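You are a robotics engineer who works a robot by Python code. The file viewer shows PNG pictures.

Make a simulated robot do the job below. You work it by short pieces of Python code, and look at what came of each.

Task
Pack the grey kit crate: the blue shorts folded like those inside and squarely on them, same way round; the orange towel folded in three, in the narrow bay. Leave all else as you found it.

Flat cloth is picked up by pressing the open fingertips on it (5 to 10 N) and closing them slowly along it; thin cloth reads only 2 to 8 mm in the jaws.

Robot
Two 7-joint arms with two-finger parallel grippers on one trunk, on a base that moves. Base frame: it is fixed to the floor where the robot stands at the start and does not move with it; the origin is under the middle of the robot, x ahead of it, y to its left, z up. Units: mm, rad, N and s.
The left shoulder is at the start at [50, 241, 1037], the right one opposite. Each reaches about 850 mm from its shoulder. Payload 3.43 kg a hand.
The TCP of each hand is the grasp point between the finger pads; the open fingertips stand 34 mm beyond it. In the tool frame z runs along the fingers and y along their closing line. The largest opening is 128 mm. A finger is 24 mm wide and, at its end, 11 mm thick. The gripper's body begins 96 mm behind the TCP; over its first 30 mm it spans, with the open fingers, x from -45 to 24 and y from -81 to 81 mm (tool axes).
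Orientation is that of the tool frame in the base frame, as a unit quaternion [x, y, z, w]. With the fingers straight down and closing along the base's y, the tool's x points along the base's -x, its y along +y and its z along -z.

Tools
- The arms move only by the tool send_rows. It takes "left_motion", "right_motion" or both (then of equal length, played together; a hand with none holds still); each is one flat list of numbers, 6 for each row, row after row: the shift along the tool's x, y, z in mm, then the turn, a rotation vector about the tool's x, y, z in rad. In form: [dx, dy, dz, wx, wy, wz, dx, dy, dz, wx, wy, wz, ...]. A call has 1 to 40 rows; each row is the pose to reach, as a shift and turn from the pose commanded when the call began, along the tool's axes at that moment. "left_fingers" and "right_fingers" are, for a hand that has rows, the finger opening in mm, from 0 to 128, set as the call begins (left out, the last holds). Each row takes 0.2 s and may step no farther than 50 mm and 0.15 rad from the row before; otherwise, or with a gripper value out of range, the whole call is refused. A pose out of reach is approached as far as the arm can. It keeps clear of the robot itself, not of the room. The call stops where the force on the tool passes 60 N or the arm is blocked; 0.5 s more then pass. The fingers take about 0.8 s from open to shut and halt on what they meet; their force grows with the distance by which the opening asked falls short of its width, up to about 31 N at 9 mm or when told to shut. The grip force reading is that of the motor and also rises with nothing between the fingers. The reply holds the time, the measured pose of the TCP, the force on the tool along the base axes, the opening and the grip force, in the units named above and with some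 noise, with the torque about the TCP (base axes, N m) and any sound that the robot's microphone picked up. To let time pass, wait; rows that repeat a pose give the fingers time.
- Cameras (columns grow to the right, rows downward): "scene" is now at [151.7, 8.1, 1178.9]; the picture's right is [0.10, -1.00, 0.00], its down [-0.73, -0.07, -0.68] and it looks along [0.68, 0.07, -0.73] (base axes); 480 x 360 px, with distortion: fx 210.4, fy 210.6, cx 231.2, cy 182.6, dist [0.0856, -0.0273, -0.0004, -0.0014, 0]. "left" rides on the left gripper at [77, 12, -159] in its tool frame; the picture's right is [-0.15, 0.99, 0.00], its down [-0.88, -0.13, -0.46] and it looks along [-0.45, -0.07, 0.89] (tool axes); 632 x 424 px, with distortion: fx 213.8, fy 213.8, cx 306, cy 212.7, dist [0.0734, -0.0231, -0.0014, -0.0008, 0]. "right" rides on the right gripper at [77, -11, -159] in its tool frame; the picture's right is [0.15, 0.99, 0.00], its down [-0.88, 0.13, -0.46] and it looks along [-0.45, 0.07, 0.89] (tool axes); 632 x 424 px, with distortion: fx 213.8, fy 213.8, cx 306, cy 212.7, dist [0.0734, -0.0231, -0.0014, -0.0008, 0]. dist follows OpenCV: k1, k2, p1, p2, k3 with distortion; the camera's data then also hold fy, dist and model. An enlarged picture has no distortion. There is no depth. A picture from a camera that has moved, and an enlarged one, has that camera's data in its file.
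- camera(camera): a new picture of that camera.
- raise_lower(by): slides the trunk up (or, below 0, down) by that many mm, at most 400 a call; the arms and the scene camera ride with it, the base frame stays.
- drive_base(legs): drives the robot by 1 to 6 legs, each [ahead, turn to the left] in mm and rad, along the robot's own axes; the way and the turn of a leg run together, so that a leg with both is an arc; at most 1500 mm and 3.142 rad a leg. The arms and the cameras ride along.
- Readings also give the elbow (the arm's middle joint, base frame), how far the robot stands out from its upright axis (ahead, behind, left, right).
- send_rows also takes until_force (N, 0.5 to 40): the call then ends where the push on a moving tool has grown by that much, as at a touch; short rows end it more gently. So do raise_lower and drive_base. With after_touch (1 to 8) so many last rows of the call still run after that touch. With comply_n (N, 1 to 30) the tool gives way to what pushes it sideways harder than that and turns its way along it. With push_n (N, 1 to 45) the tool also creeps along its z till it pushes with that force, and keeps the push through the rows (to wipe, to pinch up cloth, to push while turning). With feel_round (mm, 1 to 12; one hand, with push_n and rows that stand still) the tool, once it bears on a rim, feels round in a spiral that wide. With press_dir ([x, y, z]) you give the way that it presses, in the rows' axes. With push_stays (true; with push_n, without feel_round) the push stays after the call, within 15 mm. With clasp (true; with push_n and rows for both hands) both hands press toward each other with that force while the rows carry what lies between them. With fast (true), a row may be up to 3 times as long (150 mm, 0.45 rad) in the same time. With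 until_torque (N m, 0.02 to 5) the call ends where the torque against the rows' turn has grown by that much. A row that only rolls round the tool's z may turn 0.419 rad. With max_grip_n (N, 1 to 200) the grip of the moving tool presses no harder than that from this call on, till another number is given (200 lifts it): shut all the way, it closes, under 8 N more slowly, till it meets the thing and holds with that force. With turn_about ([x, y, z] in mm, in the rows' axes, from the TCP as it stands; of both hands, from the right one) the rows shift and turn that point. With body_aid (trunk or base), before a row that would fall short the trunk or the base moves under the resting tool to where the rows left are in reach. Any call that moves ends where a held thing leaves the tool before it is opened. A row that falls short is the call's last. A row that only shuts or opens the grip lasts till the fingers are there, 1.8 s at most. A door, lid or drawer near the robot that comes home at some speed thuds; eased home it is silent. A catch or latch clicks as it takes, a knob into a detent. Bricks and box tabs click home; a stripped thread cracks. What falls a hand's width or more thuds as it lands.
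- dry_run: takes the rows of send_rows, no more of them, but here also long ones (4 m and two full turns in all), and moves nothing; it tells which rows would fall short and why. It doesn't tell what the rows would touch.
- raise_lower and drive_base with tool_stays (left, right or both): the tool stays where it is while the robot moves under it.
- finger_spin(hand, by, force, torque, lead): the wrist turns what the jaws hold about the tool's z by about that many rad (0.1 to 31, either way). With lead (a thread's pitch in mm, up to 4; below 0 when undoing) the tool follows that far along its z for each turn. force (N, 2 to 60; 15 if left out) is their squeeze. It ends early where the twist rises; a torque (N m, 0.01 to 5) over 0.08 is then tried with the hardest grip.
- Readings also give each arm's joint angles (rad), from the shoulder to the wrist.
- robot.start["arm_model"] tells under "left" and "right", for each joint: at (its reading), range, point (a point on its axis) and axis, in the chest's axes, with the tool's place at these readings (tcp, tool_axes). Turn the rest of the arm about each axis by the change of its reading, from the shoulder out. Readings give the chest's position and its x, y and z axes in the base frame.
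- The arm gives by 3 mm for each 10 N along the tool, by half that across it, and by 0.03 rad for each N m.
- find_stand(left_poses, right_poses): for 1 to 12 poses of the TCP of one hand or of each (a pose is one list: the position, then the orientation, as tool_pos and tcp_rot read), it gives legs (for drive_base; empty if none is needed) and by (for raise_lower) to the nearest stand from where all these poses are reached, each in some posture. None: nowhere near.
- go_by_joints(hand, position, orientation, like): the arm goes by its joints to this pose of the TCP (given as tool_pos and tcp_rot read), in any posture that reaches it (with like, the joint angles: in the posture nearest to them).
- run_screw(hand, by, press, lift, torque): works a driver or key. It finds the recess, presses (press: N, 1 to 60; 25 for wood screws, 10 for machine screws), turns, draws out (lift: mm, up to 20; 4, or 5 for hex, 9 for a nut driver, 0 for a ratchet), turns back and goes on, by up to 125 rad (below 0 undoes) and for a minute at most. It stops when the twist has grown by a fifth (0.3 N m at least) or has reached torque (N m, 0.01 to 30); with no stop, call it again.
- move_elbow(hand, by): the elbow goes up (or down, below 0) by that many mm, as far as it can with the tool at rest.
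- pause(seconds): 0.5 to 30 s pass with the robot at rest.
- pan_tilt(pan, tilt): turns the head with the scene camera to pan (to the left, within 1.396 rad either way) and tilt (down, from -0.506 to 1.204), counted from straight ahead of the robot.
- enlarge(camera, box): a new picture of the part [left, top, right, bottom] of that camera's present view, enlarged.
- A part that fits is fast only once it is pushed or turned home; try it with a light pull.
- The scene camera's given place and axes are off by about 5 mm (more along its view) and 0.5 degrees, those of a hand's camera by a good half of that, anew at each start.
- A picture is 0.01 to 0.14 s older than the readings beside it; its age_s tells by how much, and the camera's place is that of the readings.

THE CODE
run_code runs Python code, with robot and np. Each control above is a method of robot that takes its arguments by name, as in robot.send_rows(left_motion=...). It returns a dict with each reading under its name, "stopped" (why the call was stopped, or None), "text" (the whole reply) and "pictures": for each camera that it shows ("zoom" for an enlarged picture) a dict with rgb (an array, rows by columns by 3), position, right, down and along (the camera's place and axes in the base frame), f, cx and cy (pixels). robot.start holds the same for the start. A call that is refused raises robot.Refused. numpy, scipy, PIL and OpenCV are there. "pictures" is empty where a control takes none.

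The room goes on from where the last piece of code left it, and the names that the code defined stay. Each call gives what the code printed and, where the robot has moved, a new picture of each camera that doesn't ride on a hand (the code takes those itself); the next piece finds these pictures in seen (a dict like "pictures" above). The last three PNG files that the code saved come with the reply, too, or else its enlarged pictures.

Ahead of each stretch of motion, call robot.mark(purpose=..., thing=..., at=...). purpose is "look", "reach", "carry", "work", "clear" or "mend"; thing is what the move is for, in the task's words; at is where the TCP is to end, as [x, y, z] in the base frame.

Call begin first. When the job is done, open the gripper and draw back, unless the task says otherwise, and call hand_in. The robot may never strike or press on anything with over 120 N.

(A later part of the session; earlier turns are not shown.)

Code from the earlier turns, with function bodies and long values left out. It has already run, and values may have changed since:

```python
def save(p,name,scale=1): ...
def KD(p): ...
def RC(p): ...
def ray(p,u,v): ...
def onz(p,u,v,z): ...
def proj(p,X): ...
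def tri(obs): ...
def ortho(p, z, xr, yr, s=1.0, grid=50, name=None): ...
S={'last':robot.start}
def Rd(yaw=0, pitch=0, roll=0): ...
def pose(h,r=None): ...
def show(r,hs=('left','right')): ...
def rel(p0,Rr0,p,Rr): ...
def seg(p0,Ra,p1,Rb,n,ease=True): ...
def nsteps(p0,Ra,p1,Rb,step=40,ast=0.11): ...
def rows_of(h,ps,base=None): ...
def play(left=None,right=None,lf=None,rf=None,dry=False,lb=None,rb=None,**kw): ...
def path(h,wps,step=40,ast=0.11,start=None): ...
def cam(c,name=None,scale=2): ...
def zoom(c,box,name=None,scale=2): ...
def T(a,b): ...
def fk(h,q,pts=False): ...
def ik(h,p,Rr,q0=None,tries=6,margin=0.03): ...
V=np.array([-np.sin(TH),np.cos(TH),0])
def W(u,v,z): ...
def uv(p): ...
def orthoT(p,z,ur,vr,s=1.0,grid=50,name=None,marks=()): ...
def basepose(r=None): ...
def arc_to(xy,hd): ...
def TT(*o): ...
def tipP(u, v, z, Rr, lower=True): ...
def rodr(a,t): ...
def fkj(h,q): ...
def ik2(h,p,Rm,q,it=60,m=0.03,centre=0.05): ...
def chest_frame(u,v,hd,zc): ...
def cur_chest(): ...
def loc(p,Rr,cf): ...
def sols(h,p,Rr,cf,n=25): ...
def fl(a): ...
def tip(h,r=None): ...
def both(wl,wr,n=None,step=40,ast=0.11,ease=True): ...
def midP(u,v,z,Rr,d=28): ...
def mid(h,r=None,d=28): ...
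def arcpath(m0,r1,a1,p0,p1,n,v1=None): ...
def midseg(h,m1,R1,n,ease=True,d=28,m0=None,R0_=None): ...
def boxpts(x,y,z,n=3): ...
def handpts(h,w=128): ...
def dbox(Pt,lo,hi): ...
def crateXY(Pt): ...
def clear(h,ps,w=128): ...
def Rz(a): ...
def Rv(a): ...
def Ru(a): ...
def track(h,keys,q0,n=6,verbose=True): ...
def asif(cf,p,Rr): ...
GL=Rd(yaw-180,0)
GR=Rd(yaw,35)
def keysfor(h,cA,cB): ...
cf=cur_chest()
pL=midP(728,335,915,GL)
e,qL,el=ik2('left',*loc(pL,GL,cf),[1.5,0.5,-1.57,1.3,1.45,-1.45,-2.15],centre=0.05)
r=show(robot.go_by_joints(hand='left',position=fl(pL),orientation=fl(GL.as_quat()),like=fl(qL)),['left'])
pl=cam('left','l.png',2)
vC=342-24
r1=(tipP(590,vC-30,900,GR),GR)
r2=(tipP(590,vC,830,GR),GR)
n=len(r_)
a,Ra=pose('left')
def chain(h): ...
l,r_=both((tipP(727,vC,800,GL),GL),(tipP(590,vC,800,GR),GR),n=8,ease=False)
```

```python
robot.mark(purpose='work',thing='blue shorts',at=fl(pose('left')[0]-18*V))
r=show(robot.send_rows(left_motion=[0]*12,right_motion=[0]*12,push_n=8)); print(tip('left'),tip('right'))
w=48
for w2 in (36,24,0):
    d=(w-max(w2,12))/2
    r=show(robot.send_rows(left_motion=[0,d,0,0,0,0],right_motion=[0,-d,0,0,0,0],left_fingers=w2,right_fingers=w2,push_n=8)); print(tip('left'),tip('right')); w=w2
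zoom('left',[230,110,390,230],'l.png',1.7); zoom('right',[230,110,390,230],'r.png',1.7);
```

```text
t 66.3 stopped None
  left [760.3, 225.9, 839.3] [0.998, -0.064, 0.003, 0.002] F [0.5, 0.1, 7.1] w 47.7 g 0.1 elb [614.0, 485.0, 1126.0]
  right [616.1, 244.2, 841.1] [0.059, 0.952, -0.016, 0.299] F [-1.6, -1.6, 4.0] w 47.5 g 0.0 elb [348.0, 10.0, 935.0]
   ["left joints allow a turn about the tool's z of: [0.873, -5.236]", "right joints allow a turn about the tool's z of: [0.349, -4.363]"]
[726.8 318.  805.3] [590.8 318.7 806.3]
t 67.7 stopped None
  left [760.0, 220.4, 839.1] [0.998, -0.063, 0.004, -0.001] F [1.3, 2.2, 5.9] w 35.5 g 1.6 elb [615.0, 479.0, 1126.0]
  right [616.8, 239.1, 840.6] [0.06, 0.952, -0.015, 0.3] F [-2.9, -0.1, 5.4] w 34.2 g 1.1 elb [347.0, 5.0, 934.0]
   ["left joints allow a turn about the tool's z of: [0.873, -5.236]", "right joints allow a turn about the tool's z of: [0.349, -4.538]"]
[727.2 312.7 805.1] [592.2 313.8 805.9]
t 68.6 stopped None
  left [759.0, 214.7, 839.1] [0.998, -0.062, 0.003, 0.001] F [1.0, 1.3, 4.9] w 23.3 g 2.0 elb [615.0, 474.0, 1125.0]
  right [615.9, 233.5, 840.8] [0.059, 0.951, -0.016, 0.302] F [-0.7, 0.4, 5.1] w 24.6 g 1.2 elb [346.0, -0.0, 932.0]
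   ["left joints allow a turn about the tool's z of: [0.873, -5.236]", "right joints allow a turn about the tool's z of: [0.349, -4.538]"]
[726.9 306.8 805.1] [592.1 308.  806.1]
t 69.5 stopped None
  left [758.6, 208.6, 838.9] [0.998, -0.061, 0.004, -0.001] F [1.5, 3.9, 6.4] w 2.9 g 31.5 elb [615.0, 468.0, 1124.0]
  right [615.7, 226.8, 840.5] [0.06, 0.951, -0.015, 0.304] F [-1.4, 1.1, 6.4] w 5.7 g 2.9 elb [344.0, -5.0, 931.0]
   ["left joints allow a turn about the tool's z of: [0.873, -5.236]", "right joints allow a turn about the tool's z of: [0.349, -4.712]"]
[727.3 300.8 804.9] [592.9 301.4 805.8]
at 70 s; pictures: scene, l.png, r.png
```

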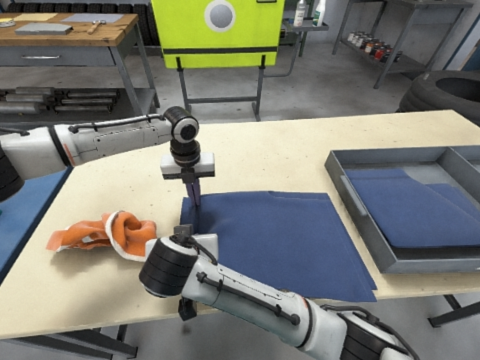

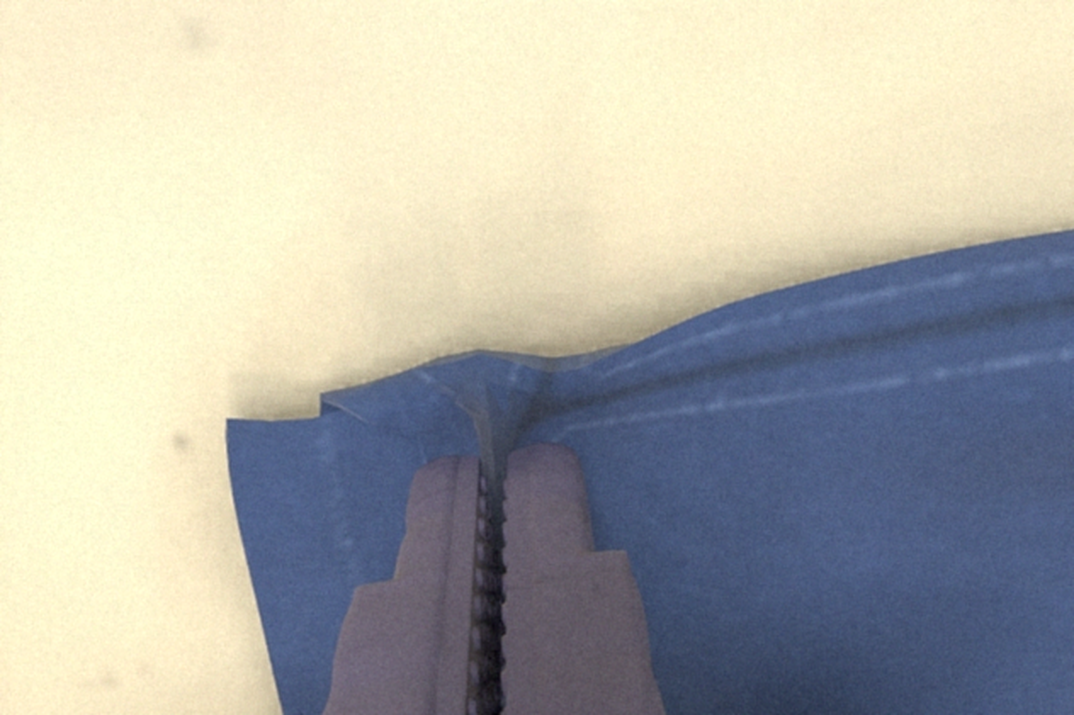

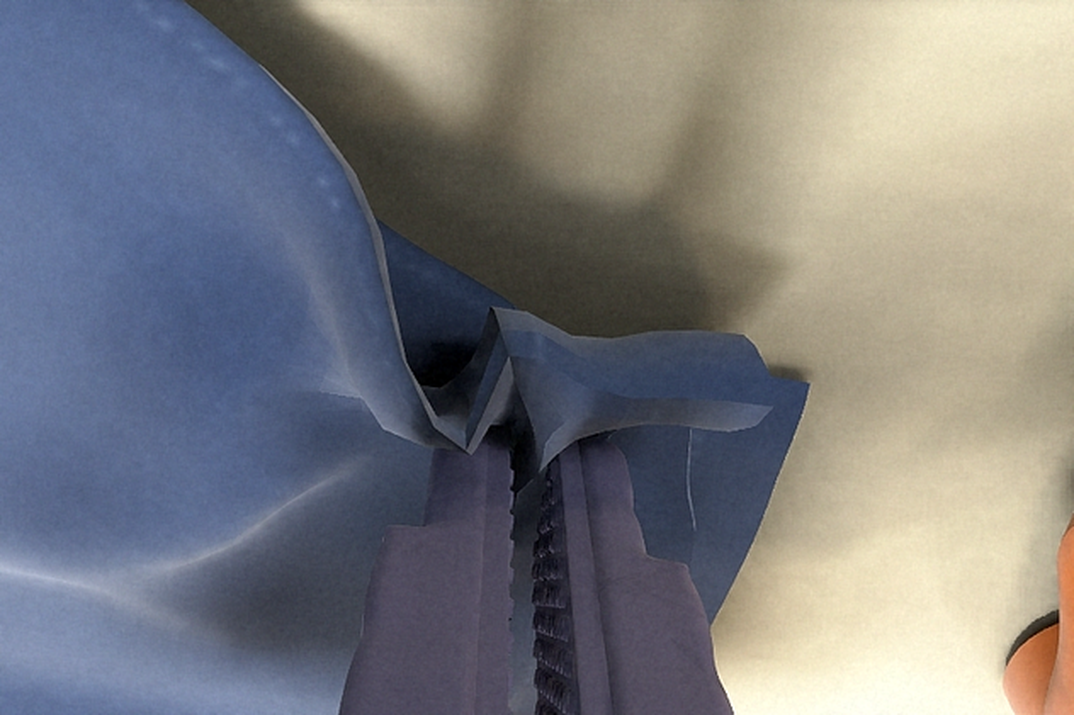

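```python
ml,mr=mid('left'),mid('right')
l=midseg('left',ml+[0,-15,60],GL,4); r_=midseg('right',mr+[0,-15,60],GR,4)
robot.mark(purpose='carry',thing='blue shorts',at=fl(l[-1][0]))
play(l,r_)
zoom('left',[200,60,440,260],'l.png',1.7); zoom('right',[190,40,430,240],'r.png',1.7); zoom('scene',[140,160,280,290],'s.png',2);
```

```text
t 70.7 stopped None
  left [756.5, 193.4, 895.1] [0.998, -0.062, -0.003, 0.0] F [0.6, 0.9, -0.9] w 2.7 g 30.9 elb [620.0, 460.0, 1148.0]
  right [614.7, 211.5, 897.7] [0.058, 0.953, -0.02, 0.297] F [-2.2, -0.7, 0.4] w 2.7 g 31.4 elb [361.0, -3.0, 944.0]
   ["left joints allow a turn about the tool's z of: [0.873, -5.061]", "right joints allow a turn about the tool's z of: [0.524, -5.061]"]
at 71 s; pictures: scene, l.png, r.png, s.png
```

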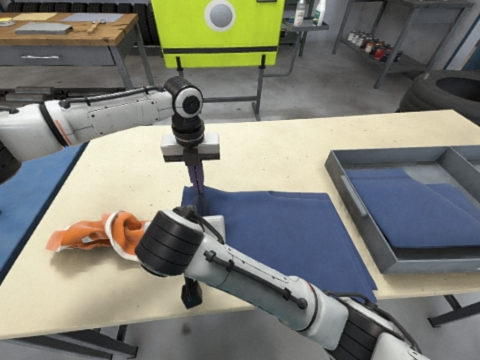

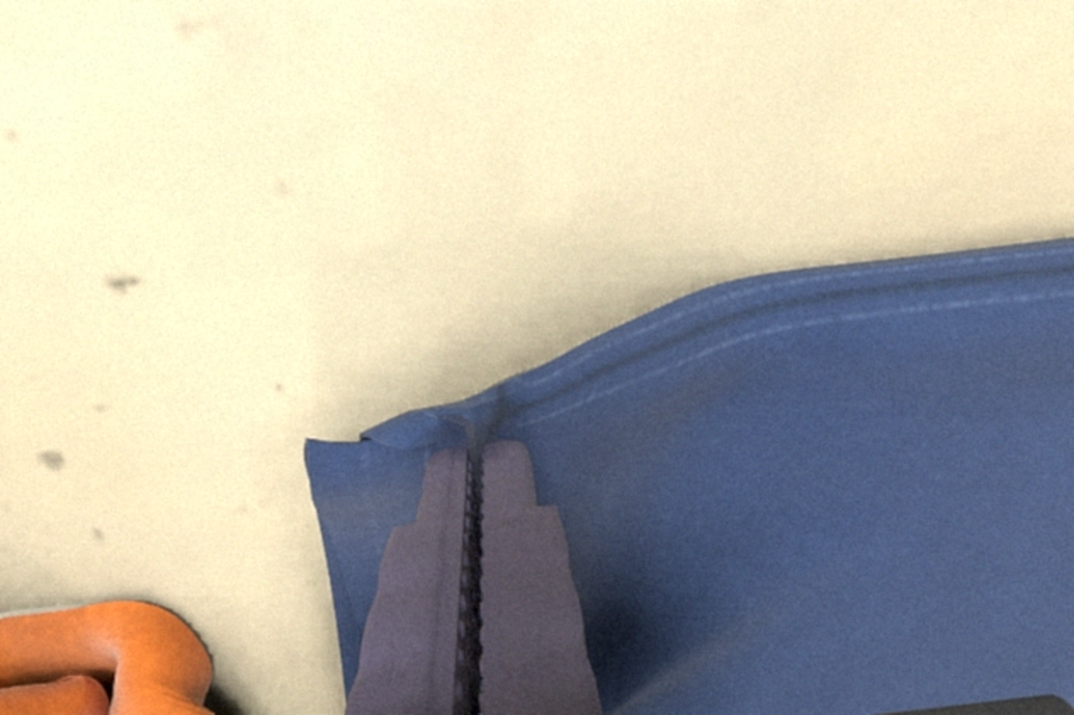

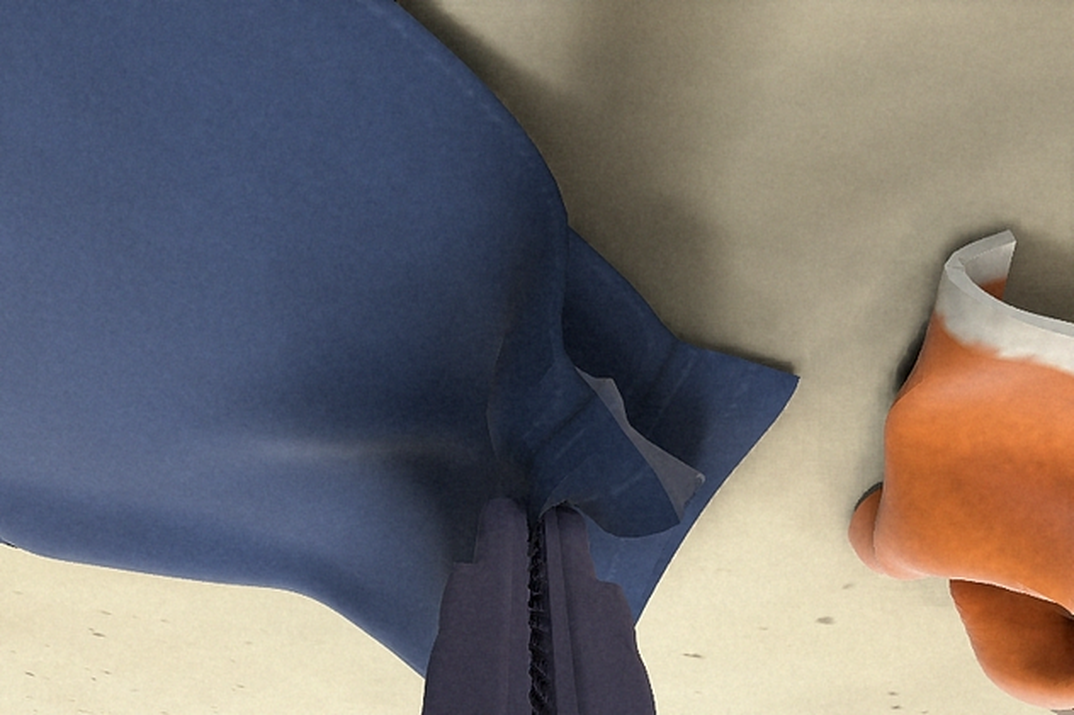

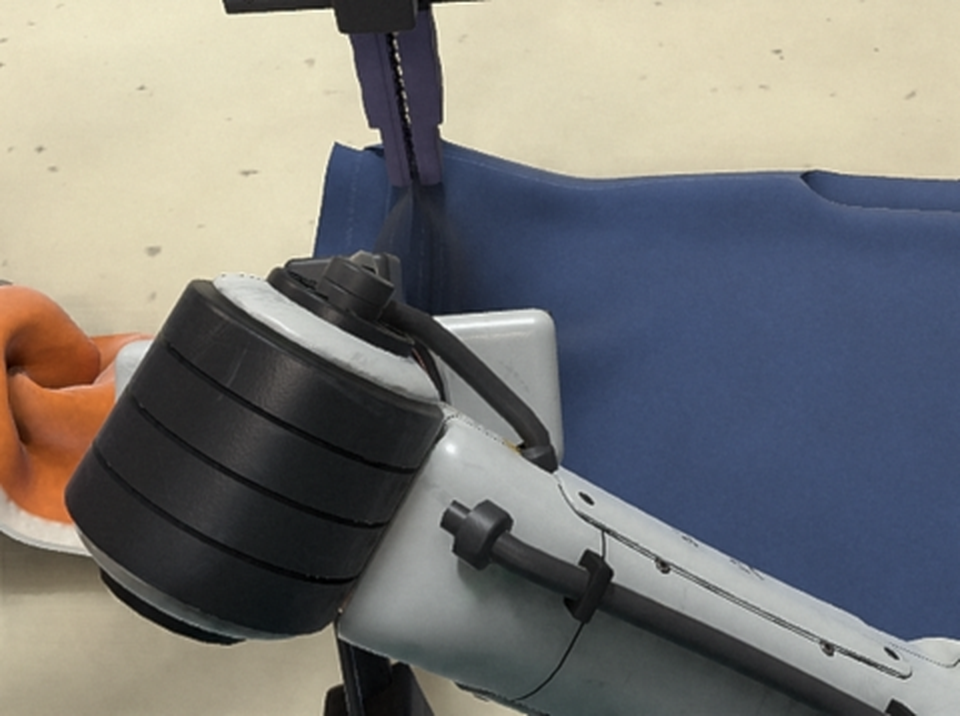

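```python
def inner_off(h,w): return np.array([12,-w/2,34.]) if h=='right' else np.array([0,w/2,34.])
def outer_off(h,w): return np.array([12,w/2+9,34.]) if h=='right' else np.array([0,-w/2-9,34.])
def byinner(h,u,v,z,Rr,w): return (W(u,v,z)-Rr.apply(inner_off(h,w)),Rr)
def tips(h):
    p,Rr=pose(h); w=S['last'][h+'_width']; return uv(p+Rr.apply(inner_off(h,w))),uv(p+Rr.apply(outer_off(h,w)))
print(tips('left'),tips('right'))
robot.mark(purpose='mend',thing='blue shorts',at=fl(byinner('left',734,303,811,GL,3)[0]))
l,r_=both(byinner('left',734,303,811,GL,3),byinner('right',603,309,811,GR,3),n=4)
play(l,r_)
l,r_=both(byinner('left',734,303,813,Ru(-3)*GL,72),byinner('right',603,309,813,Ru(-3)*GR,72),n=3,ease=False)
play(l,r_,72,72); print(tips('left'),tips('right'))
zoom('left',[220,90,400,240],'l.png',1.7); zoom('right',[220,90,400,240],'r.png',1.7);
```

```text
(array([726.6, 284.1, 861.1]), array([726.6, 295.8, 861.1])) (array([593.3, 284.4, 862.9]), array([593.3, 296.1, 862.9]))
t 72.0 stopped None
  left [766.8, 211.6, 844.5] [0.998, -0.061, 0.001, 0.001] F [0.0, 0.6, 1.2] w 2.7 g 31.6 elb [615.0, 468.0, 1124.0]
  right [627.1, 234.6, 845.2] [0.058, 0.953, -0.02, 0.298] F [-2.7, -0.3, 1.7] w 2.7 g 31.6 elb [353.0, 6.0, 939.0]
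   ["left joints allow a turn about the tool's z of: [0.698, -5.236]", "right joints allow a turn about the tool's z of: [0.349, -4.712]"]
t 73.1 stopped None
  left [770.4, 247.5, 845.4] [0.998, -0.064, -0.001, 0.028] F [2.4, -0.8, 1.5] w 72.0 g 0.1 elb [610.0, 510.0, 1127.0]
  right [630.8, 259.9, 845.4] [0.054, 0.952, -0.037, 0.297] F [-2.2, -2.1, 1.1] w 71.8 g 0.0 elb [361.0, 33.0, 948.0]
   ["right hand out of reach, approached as far as the arm can: row 3 (row 3: the arm would meet the robot's body; short by 11.0 mm and 0.017 rad)", "left joints allow a turn about the tool's z of: [0.698, -5.236]", "right joints allow a turn about the tool's z of: [0.0, -0.698]"]
(array([733.8, 303. , 813.5]), array([734.1, 383.9, 808.9])) (array([603.3, 298.7, 812. ]), array([603.4, 379.4, 808.9]))
at 73 s; pictures: scene, l.png, r.png
```

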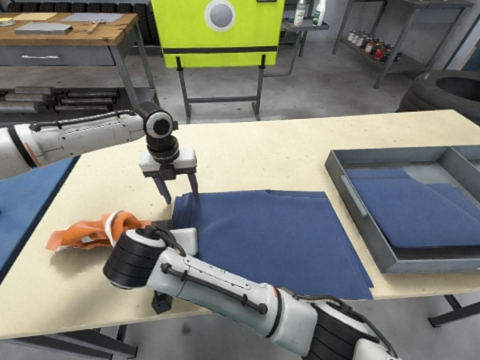

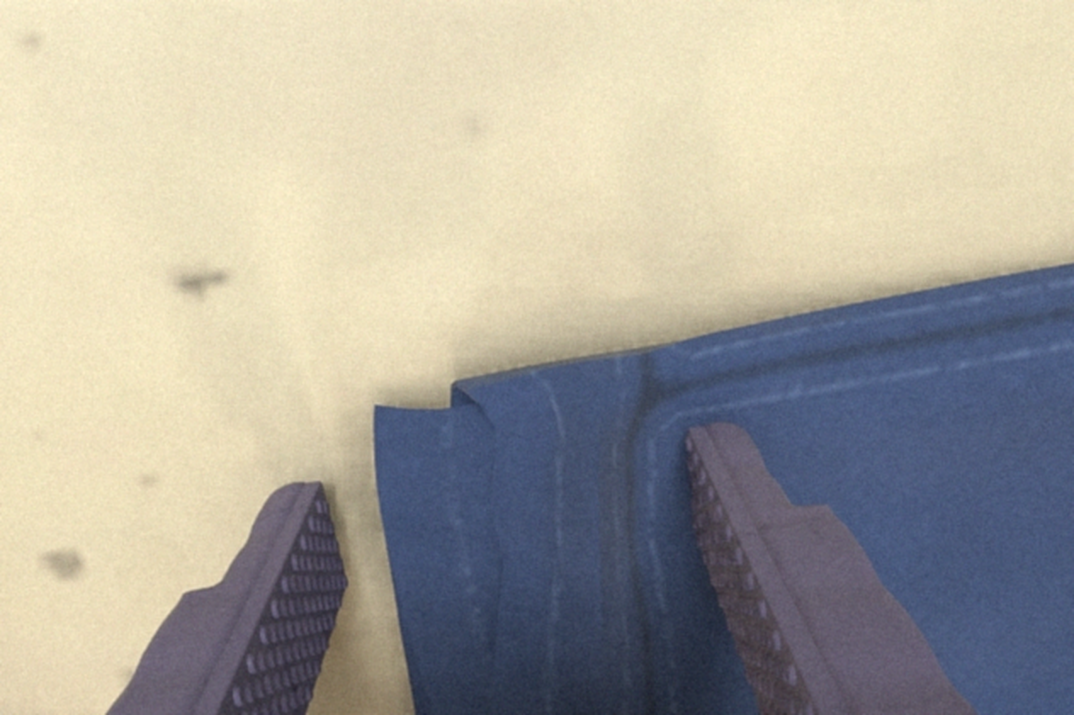

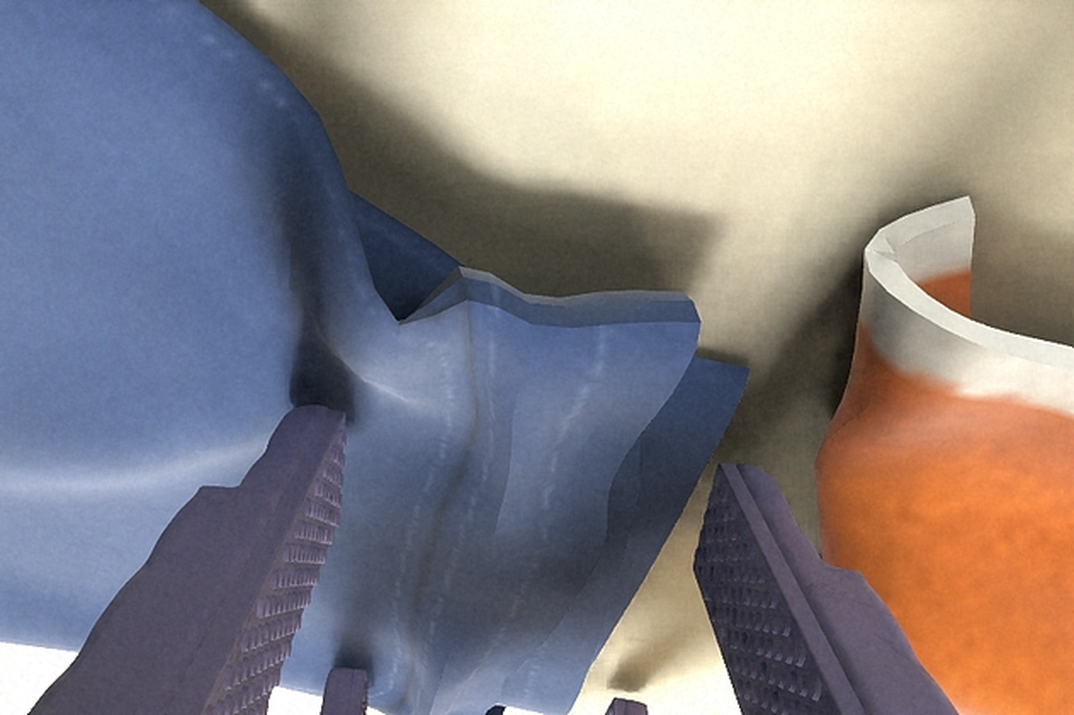

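```python
zr2=zoom('right',[220,90,400,240]); print([uv(onz(zr2,a/1.7,b/1.7,802)) for a,b in ((748,368),(690,500),(640,590))])
robot.mark(purpose='mend',thing='blue shorts',at=fl(byinner('right',600,301,805,Ru(-6)*GR,72)[0]))
show(robot.move_elbow(hand='right',by=90),['right'])
l,r_=both(byinner('left',732,301,811,Ru(-6.5)*GL,72),byinner('right',600,302,811,Ru(-6.5)*GR,72),n=1)
l+=[byinner('left',732,301,z,Ru(-6.5)*GL,72) for z in (809,807,805,803)]; r_+=[byinner('right',600,302,z,Ru(-6.5)*GR,72) for z in (809,807,805,803)]
rr=play(l,r_,dry=True)
if 'every row' in rr['text']:
    play(l,r_,until_force=5); print(tips('left'),tips('right'))
zoom('left',[220,90,400,240],'l.png',1.7); zoom('right',[220,90,400,240],'r.png',1.7);
```

```text
[array([584.9, 372.4, 802. ]), array([630.2, 373.7, 802. ]), array([674.7, 372.3, 802. ])]
t 74.0 stopped None
  right [630.7, 260.2, 845.5] [0.054, 0.952, -0.037, 0.298] F [-0.9, -1.0, 1.1] w 71.8 g 0.2 elb [395.0, 9.0, 977.0]
   ['right hand out of reach, approached as far as the arm can: row 1']
right hand would fall short: row 1, 2, 3, 4, 5 (row 1: the arm would meet the robot's body; short by 8.0 mm and 0.07 rad; no clear posture reaches the last pose from here; it does with the base -100.0 mm ahead and 0.0 to the left and the trunk moved by -150.0; it does with the tool turned by [0.175, 0.175, 0.087] rad about the base axes; with body_aid the robot looks for a place from which the rows are in reach)
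at 74 s; pictures: scene, l.png, r.png
```

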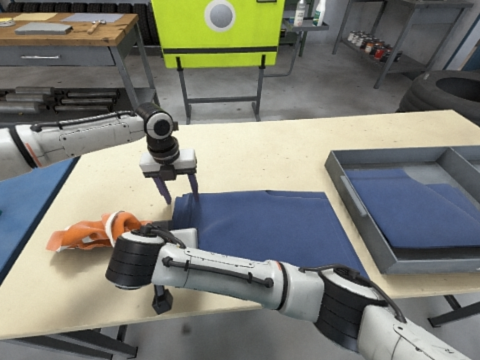

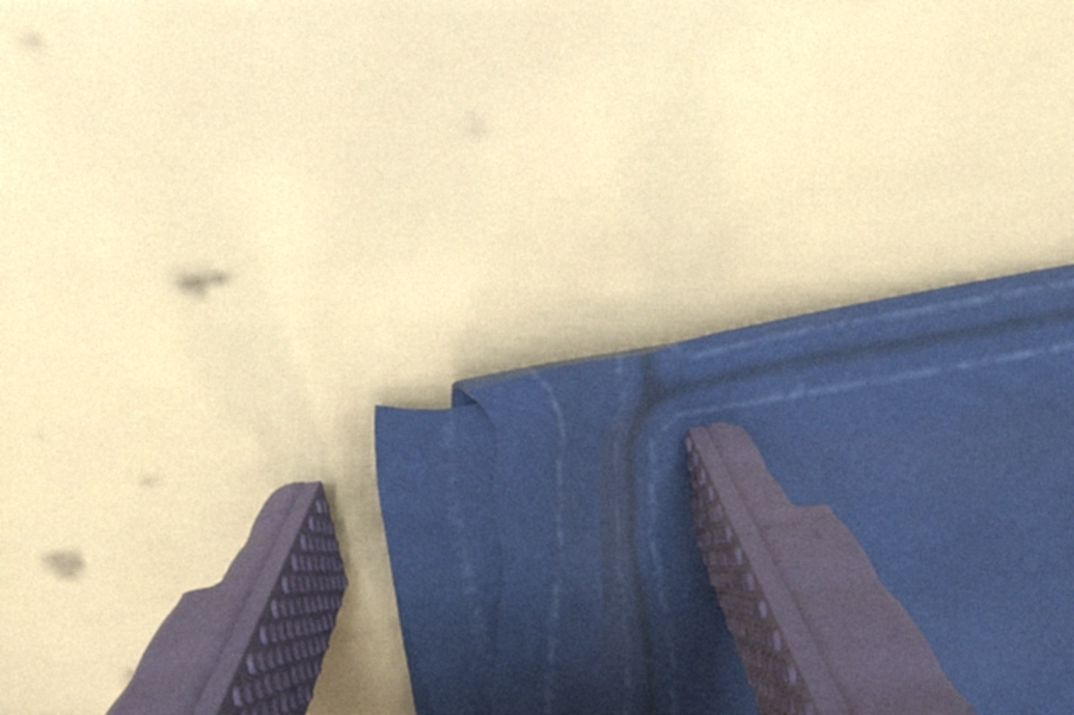

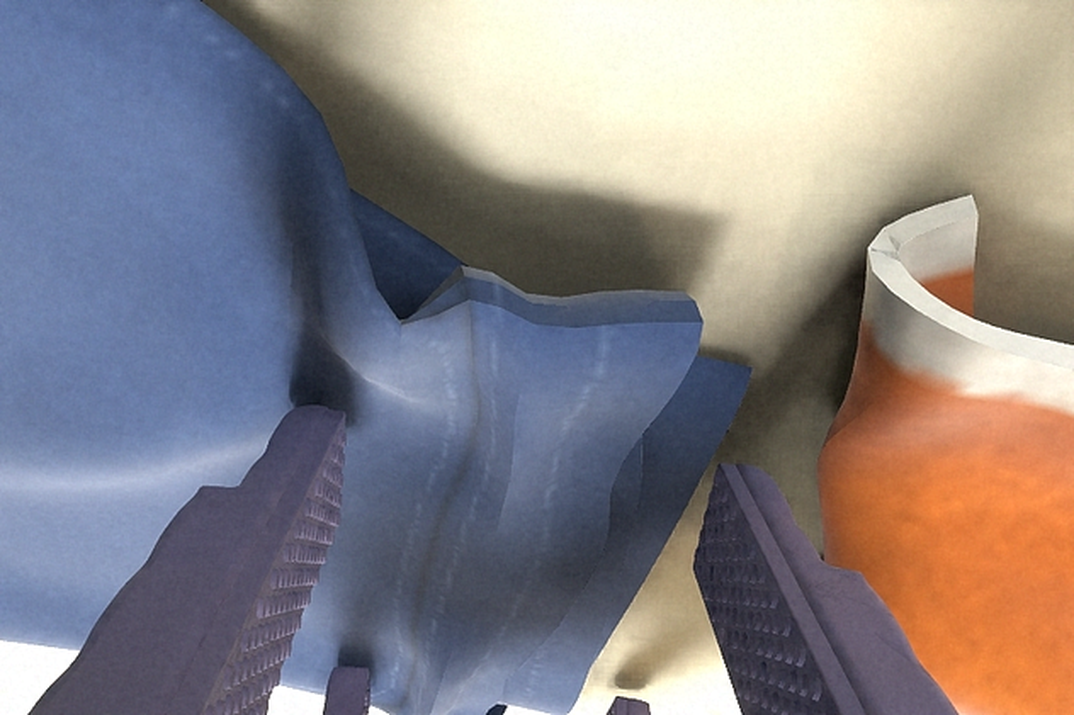

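```python
b=basepose(); bu=uv([b[0],b[1],0])
for hd,du in ((0,0),(5,0),(5,-20)):
    cf=chest_frame(bu[0]+du,bu[1],hd,1187)
    L_=[asif(cf,*byinner('left',732,301,806,Ru(a)*GL,w)) for a,w in ((-6.5,78),(-10,40),(-14,14))]
    R_=[asif(cf,*byinner('right',600,302,806,Ru(a)*GR,w)) for a,w in ((-6.5,78),(-10,40),(-14,14))]
    print(hd,du);play(L_,R_,dry=True)
print(S['last']['left_joint angles'])
for hd in (0,5):
    cf=chest_frame(bu[0],bu[1],hd,1187); print(ik2('left',*loc(*byinner('left',732,301,806,Ru(-8)*GL,60),cf),S['last']['left_joint angles'],centre=0.1),ik2('right',*loc(*byinner('right',600,302,806,Ru(-8)*GR,60),cf),S['last']['right_joint angles'],centre=0.1))
```

```text
0 0
every row is in reach
5 0
every row is in reach
5 -20
every row is in reach
[1.349, 0.581, -1.555, 1.328, 1.447, -1.379, -2.215]
(np.float64(0.034407906086606474), array([ 1.32,  0.3 , -1.51,  1.08,  1.47, -1.34, -2.38]), array([342.61, 314.45, -74.59])) (np.float64(0.04845457973270754), array([ 0.81, -0.13, -1.41,  1.58,  0.16, -1.85,  1.36]), array([ 273.  , -182.26, -208.09]))
(np.float64(0.04734196172355544), array([ 1.32,  0.14, -1.51,  0.92,  1.47, -1.35, -2.47]), array([350.68, 264.53, -74.88])) (np.float64(0.04958661687358979), array([ 0.8 , -0.05, -1.38,  1.65,  0.15, -1.9 ,  1.39]), array([ 273.04, -206.39, -213.42]))
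at 74 s; pictures: scene
```

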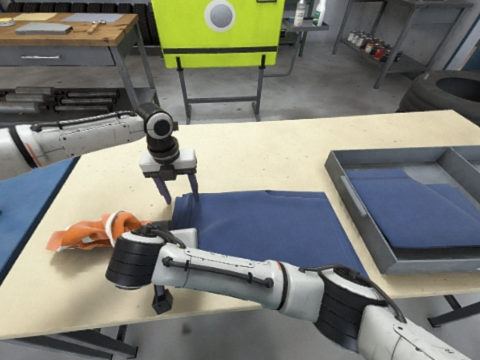

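```python
robot.mark(purpose='mend',thing='blue shorts',at=fl(byinner('right',600,302,805,Ru(-6)*GR,78)[0]))
show(robot.drive_base(legs=[[0,float(np.radians(11.5))]],tool_stays='both')); print(tips('left'),tips('right'))
l,r_=both(byinner('left',732,300,816,Ru(-6)*GL,78),byinner('right',600,302,816,Ru(-6)*GR,78),n=2)
rr=play(l,r_,dry=True)
if 'every row' in rr['text']:
    play(l,r_,78,78)
    zs_=(812,809,807,805,803)
    l=[byinner('left',732,300,z,Ru(-6)*GL,78) for z in zs_]; r_=[byinner('right',600,302,z,Ru(-6)*GR,78) for z in zs_]
    play(l,r_,until_force=5); print(tips('left'),tips('right'))
zoom('left',[220,90,400,240],'l.png',1.7); zoom('right',[220,90,400,240],'r.png',1.7);
```

```text
t 76.6 stopped None
  left [770.5, 247.3, 845.7] [0.998, -0.063, -0.003, 0.027] F [1.2, 2.1, -0.9] w 72.0 g 0.2 elb [570.0, 479.0, 1121.0]
  right [631.0, 260.4, 845.6] [0.055, 0.952, -0.038, 0.298] F [-1.9, 0.1, 1.4] w 71.8 g 0.0 elb [434.0, 1.0, 964.0]
(array([733.9, 302.8, 813.7]), array([734. , 383.7, 809.3])) (array([603.4, 299.1, 812.3]), array([603.8, 379.8, 809.1]))
every row is in reach
t 77.5 stopped None
  left [768.7, 249.2, 845.5] [0.997, -0.063, -0.001, 0.051] F [2.2, -0.8, 0.0] w 77.9 g 0.0 elb [568.0, 492.0, 1118.0]
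  right [628.2, 268.6, 846.8] [0.045, 0.952, -0.068, 0.295] F [-2.5, -2.0, 0.8] w 77.9 g 0.0 elb [437.0, 19.0, 970.0]
   ["left joints allow a turn about the tool's z of: [0.524, -5.411]", "right joints allow a turn about the tool's z of: [1.222, -4.887]"]
t 78.9 stopped stopped in row 5 (right hand): the force on the tool changed by as much as was asked; the commanded pose now lies on the row's line, as far along as the tool got
  left [769.0, 249.4, 838.3] [0.997, -0.063, -0.005, 0.055] F [0.0, 0.5, 0.1] w 77.9 g 0.0 elb [567.0, 490.0, 1113.0]
  right [628.5, 269.0, 839.9] [0.042, 0.951, -0.066, 0.3] F [-2.1, -1.7, 2.7] w 77.7 g 0.0 elb [435.0, 17.0, 967.0]
   ["left joints allow a turn about the tool's z of: [0.524, -5.411]", "right joints allow a turn about the tool's z of: [1.222, -4.712]", "stopped in row 5 (right hand): the force on the tool changed by as much as was asked; the commanded pose now lies on the row's line, as far along as the tool got"]
(array([732.1, 300.1, 808.8]), array([732.3, 386.4, 799.2])) (array([600.5, 302.5, 809.3]), array([600.2, 388.8, 800.6]))
at 79 s; pictures: scene, l.png, r.png
```

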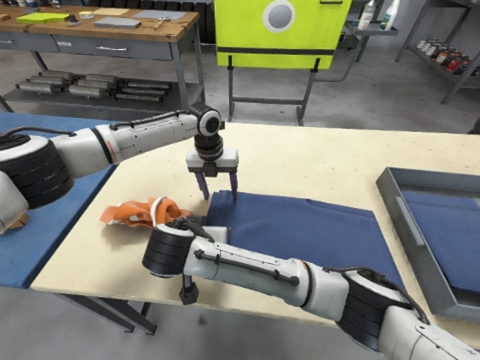

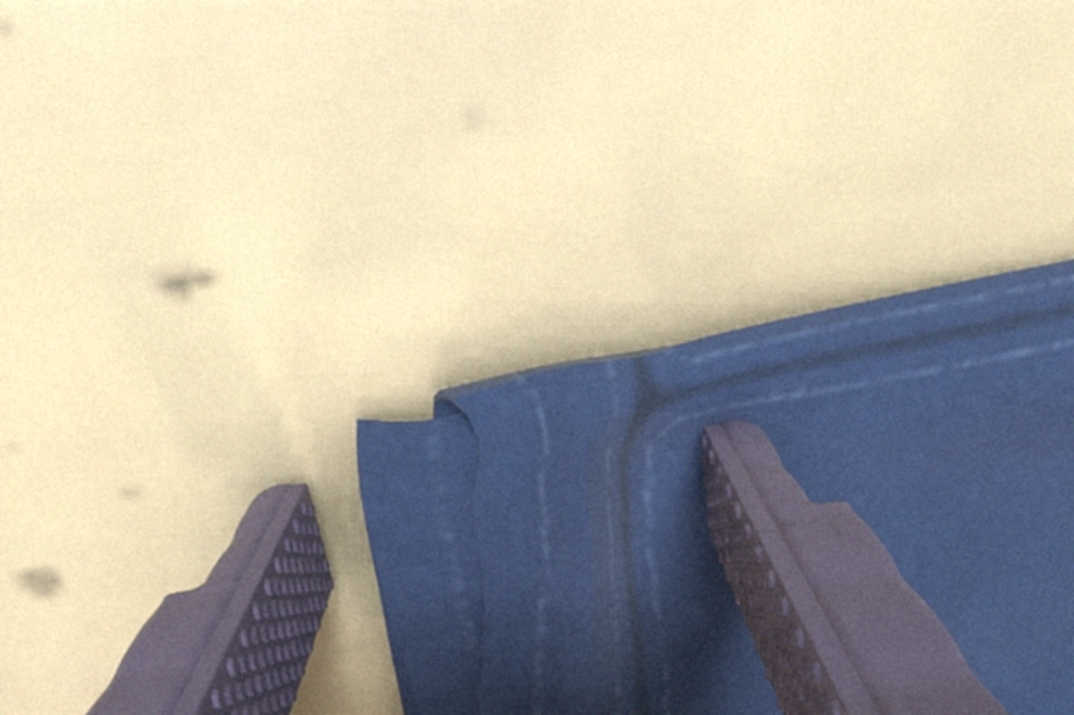

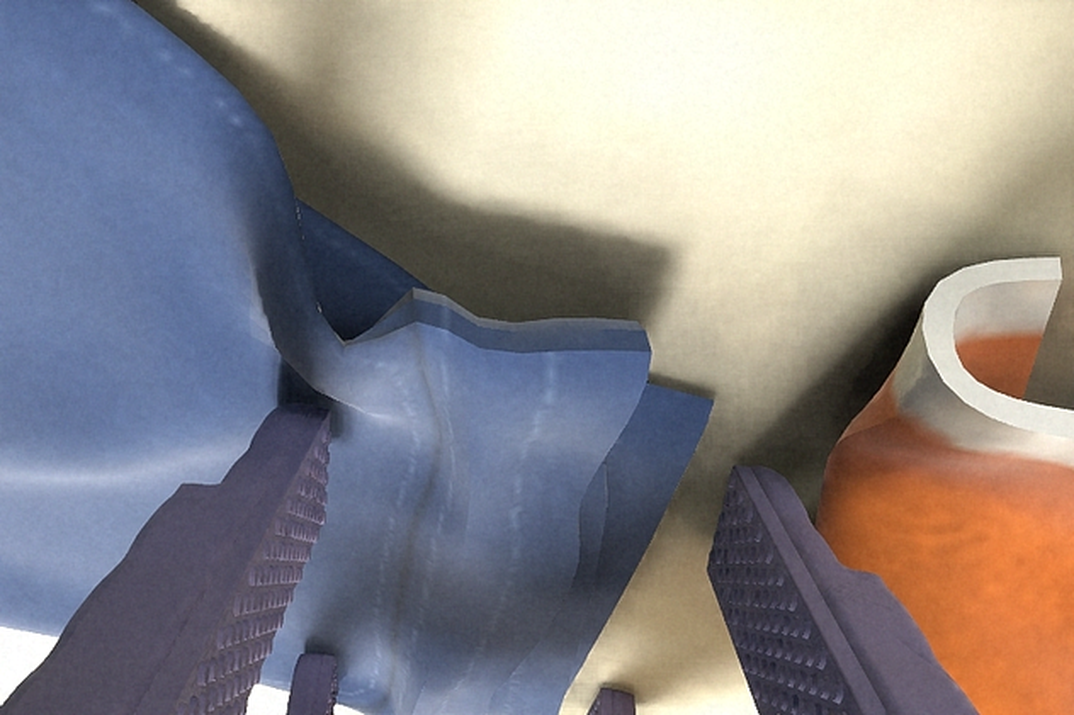

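```python
def nom(h,w,wt=None):
    D=6.7 if h=='left' else 6.3; a=np.degrees(np.arcsin(D/((wt or w)+9)))
    return byinner('left',732,300,805.7,Ru(-a)*GL,w) if h=='left' else byinner('right',600,302,806.5,Ru(-a)*GR,w)
robot.mark(purpose='mend',thing='blue shorts',at=fl(nom('right',12,24)[0]))
play([nom('left',78)]*2,[nom('right',78)]*2,push_n=7); print(tips('left'),tips('right'))
w=78
for w2 in (62,46):
    play([nom('left',w2)],[nom('right',w2)],w2,w2,lb=nom('left',w),rb=nom('right',w),push_n=7); print(tips('left'),tips('right')); w=w2
zoom('left',[220,90,400,240],'l.png',1.7); zoom('right',[220,90,400,240],'r.png',1.7);
```

```text
t 79.7 stopped None
  left [768.7, 247.9, 836.3] [0.998, -0.061, 0.0, 0.034] F [2.4, 1.8, 7.6] w 77.9 g 0.1 elb [568.0, 482.0, 1115.0]
  right [628.3, 268.0, 838.5] [0.05, 0.952, -0.053, 0.298] F [-1.8, -2.4, 4.1] w 77.7 g 0.1 elb [433.0, 13.0, 965.0]
   ["left joints allow a turn about the tool's z of: [0.524, -5.411]", "right joints allow a turn about the tool's z of: [1.222, -4.887]"]
(array([732.4, 299.8, 805. ]), array([732.2, 386.5, 799.1])) (array([599.9, 302.3, 806.6]), array([600.2, 388.8, 800.5]))
t 80.6 stopped None
  left [767.2, 241.9, 836.3] [0.997, -0.058, -0.002, 0.042] F [-0.3, 3.6, 8.4] w 62.4 g 1.1 elb [568.0, 480.0, 1113.0]
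  right [627.3, 262.0, 838.3] [0.046, 0.953, -0.056, 0.295] F [-2.2, 0.6, 4.6] w 62.2 g 1.3 elb [433.0, 7.0, 964.0]
   ["left joints allow a turn about the tool's z of: [0.524, -5.411]", "right joints allow a turn about the tool's z of: [1.222, -5.061]"]
(array([731.7, 300.9, 805. ]), array([731.2, 372.1, 799. ])) (array([599.7, 303.8, 806.1]), array([599.5, 374.8, 800.4]))
t 82.1 stopped stopped in row 1 (left hand): the held thing left the tool; the commanded pose is now the measured one
  left [766.5, 235.2, 836.3] [0.997, -0.058, -0.004, 0.052] F [0.0, 1.7, 3.9] w 45.6 g 0.6 elb [568.0, 479.0, 1111.0]
  right [626.0, 255.6, 838.6] [0.04, 0.952, -0.068, 0.296] F [-0.6, -0.8, 0.9] w 43.0 g 0.0 elb [433.0, 5.0, 964.0]
   ["left joints allow a turn about the tool's z of: [0.524, -5.411]", "right joints allow a turn about the tool's z of: [1.396, -5.061]", 'stopped in row 1 (left hand): the held thing left the tool; the commanded pose is now the measured one']
(array([731.7, 301.9, 804.9]), array([731.3, 356.2, 799.2])) (array([599.4, 306. , 806.3]), array([599. , 357.7, 800.8]))
at 82 s; pictures: scene, l.png, r.png
```

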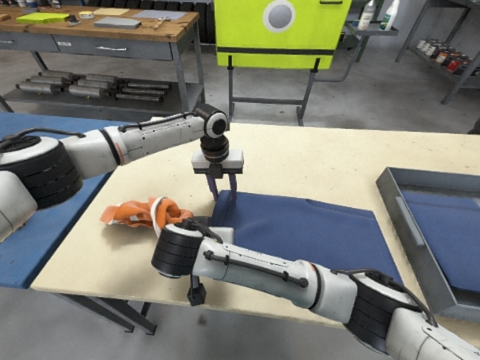

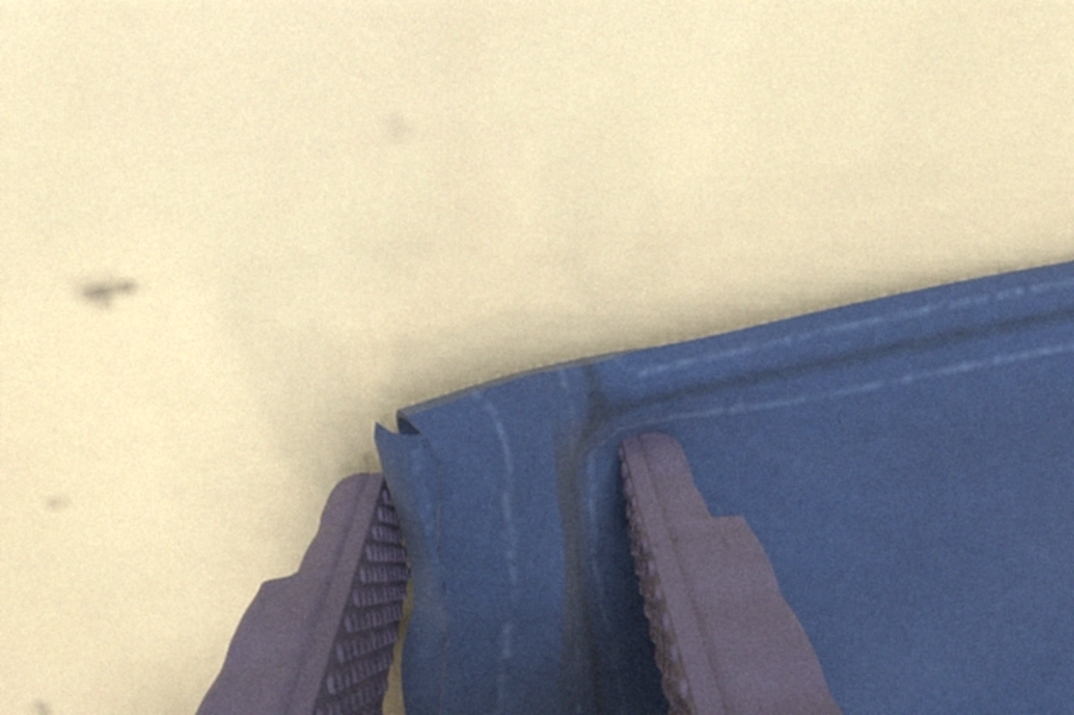

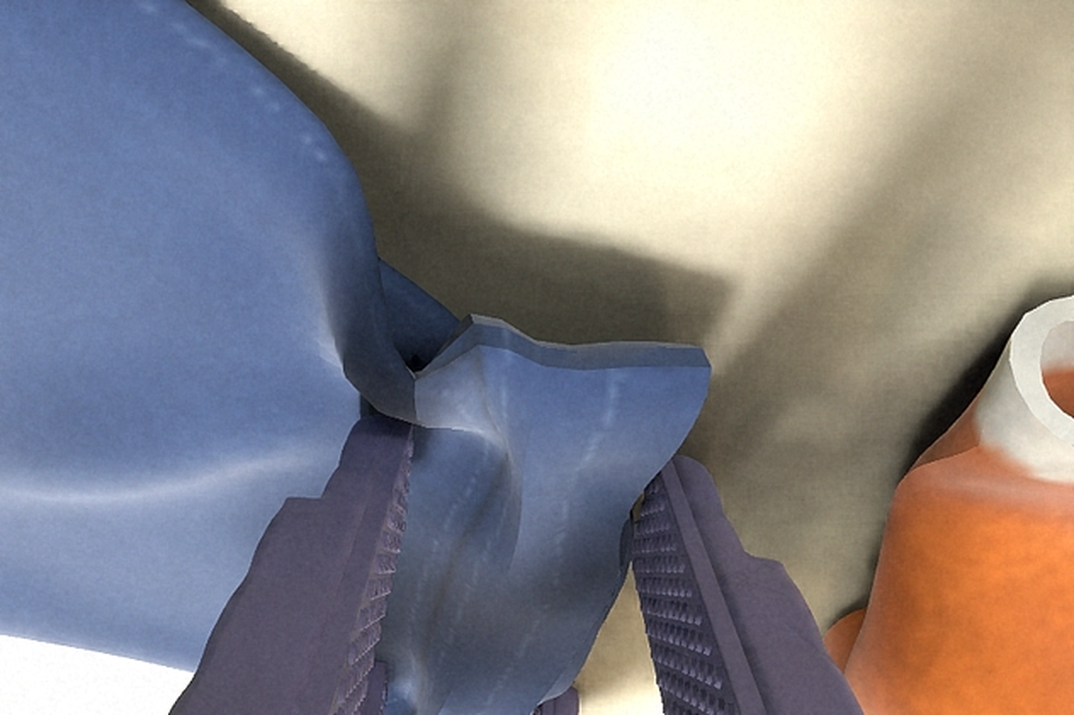

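```python
play([nom('left',32)],[nom('right',32)],32,32,lb=nom('left',46),rb=nom('right',44),push_n=7); print(tips('left'),tips('right'))
play([nom('left',12,22)]*2,[nom('right',12,22)]*2,0,0,lb=nom('left',32),rb=nom('right',32),push_n=7); print(tips('left'),tips('right'))
zoom('left',[220,90,400,240],'l.png',1.7); zoom('right',[220,90,400,240],'r.png',1.7);
```

```text
t 83.4 stopped None
  left [766.1, 231.0, 836.3] [0.996, -0.058, -0.005, 0.072] F [-1.4, 5.1, 5.5] w 30.9 g 1.8 elb [567.0, 482.0, 1108.0]
  right [626.5, 250.6, 838.1] [0.035, 0.95, -0.084, 0.297] F [-1.7, 0.0, 2.5] w 30.0 g 1.6 elb [434.0, 5.0, 965.0]
   ["left joints allow a turn about the tool's z of: [0.524, -5.411]", "right joints allow a turn about the tool's z of: [1.396, -5.061]"]
(array([731.8, 303.7, 804.9]), array([731.5, 343.2, 799.1])) (array([600.6, 306.5, 805.8]), array([600.4, 345.1, 800.4]))
t 85.4 stopped None
  left [764.4, 220.5, 838.7] [0.993, -0.061, -0.005, 0.105] F [-1.1, 1.4, 3.7] w 10.1 g 28.8 elb [565.1, 487.0, 1104.0]
  right [626.7, 243.1, 840.5] [0.027, 0.949, -0.107, 0.295] F [-2.2, -0.3, 9.3] w 11.3 g 31.0 elb [437.0, 6.0, 968.0]
   ["left joints allow a turn about the tool's z of: [0.524, -5.411]", "right joints allow a turn about the tool's z of: [1.396, -5.061]"]
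(array([731.4, 301.2, 806.5]), array([731.4, 319.9, 802.5])) (array([601.7, 306.7, 807.5]), array([601.6, 326.7, 803.7]))
at 85 s; pictures: scene, l.png, r.png
```

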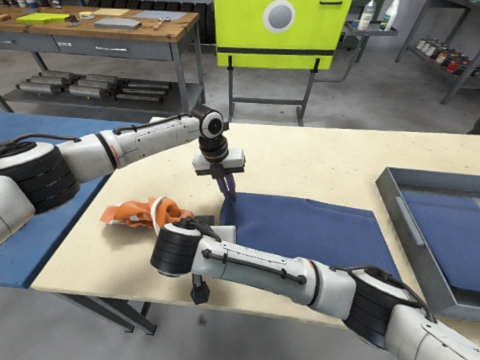

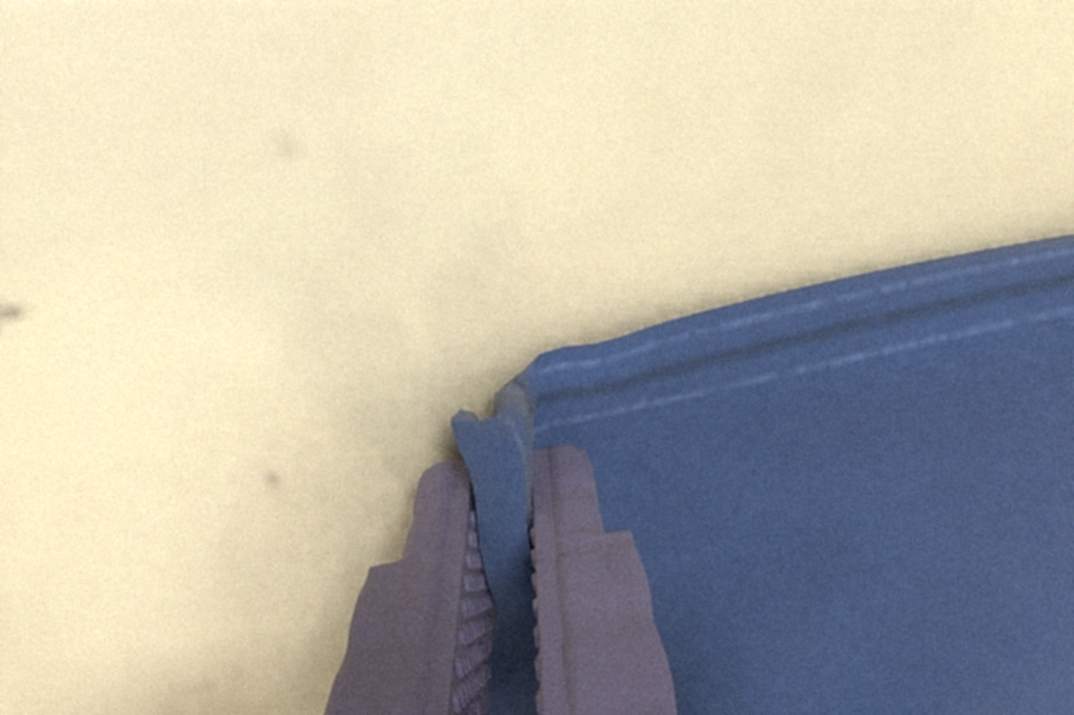

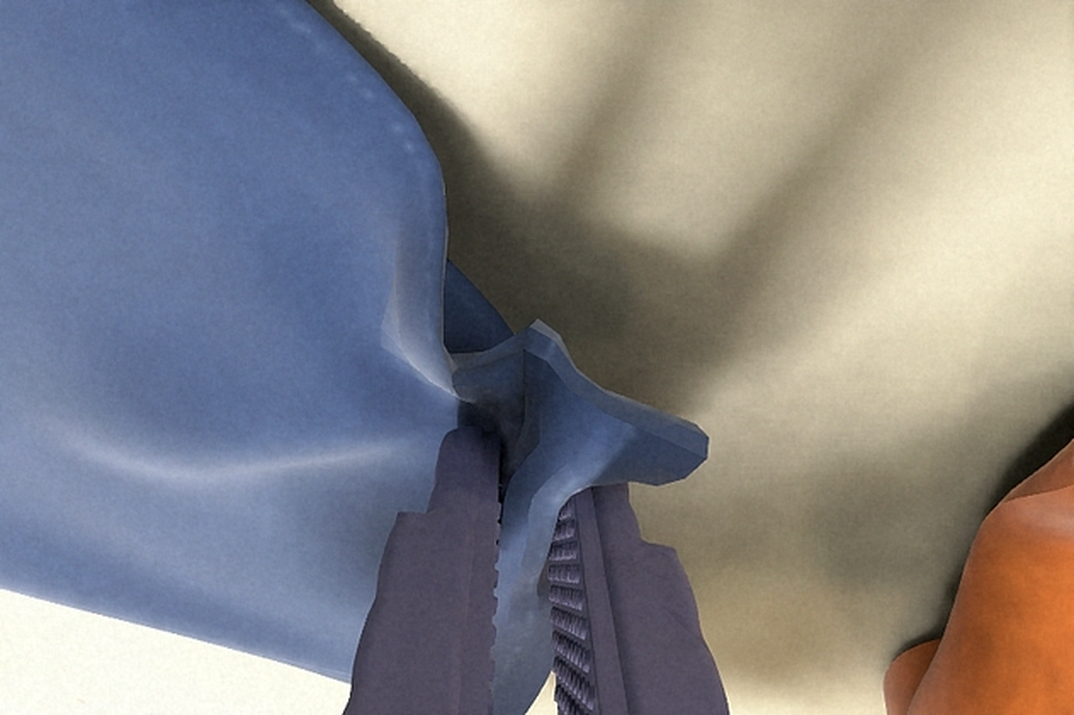

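```python
from scipy.interpolate import PchipInterpolator
mL,mR=mid('left'),mid('right'); C0=(mL+mR)/2; HALF=(mL-mR)/2; print(mL,mR,C0,HALF)
HALF=np.array([HALF[0]+1,HALF[1],0])
def pairpose(k):
    u,v,z,ps_,ph=k; c=W(u,v,z); out=[]
    off=Rz(ps_).apply(W(HALF[0],HALF[1],0))
    for s,G in ((1,GL),(-1,GR)):
        Rr=Rz(ps_)*Ru(-ph)*G; out.append((c+s*off-28*Rr.as_matrix()[:,2],Rr))
    return out
def spline(keys,f,step=40,ast=0.11,nmin=2):
    keys=np.array(keys,float); P_=[f(k) for k in keys]
    def dist(a,b): return max(max(np.linalg.norm(x[0]-y[0])/step,(x[1].inv()*y[1]).magnitude()/ast) for x,y in zip(a,b))
    s=np.r_[0,np.cumsum([dist(a,b) for a,b in zip(P_[:-1],P_[1:])])]; I=PchipInterpolator(s,keys)
    n=max(nmin,int(np.ceil(s[-1]*1.08))+1)
    wts=np.ones(n); wts[0]=wts[-1]=0.5; t=np.cumsum(wts)/wts.sum()*s[-1]
    Q=[f(I(x)) for x in t]; return [[q[i] for q in Q] for i in range(len(Q[0]))]
KK=[(*C0,0,12),(675,275,950,0,12),(675,245,1120,30,20),(670,225,1250,65,35),(665,215,1330,90,48)]
l,r_=spline(KK,pairpose); print(len(l))
rr=play(l,r_,dry=True)
if 'every row' in rr['text']:
    robot.mark(purpose='carry',thing='blue shorts',at=fl(l[-1][0]))
    play(l,r_); KN=KK[-1]; print(mid('left'),mid('right'))
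    cam('scene','s.png');cam('left','l.png',1.5);cam('right','r.png',1.5);
```

```text
[731.4 307.4 811.3] [608.  314.5 818. ] [669.7  310.95 814.65] [61.7  -3.55 -3.35]
22
every row is in reach
t 90.3 stopped None
  left [680.6, 191.0, 1345.5] [0.684, 0.608, 0.272, 0.298] F [0.0, 1.1, -0.7] w 7.8 g 21.8 elb [504.0, 485.0, 1385.0]
  right [659.5, 55.9, 1340.9] [0.669, -0.572, 0.108, -0.462] F [-3.3, -3.6, -1.6] w 6.7 g 17.9 elb [392.0, -260.0, 1274.0]
   ["left joints allow a turn about the tool's z of: [2.618, -3.316]", "right joints allow a turn about the tool's z of: [3.665, -2.269]"]
[ 672.4  274.1 1326.6] [ 664.5  153.1 1325.5]
at 92 s; pictures: scene, s.png, l.png, r.png
```

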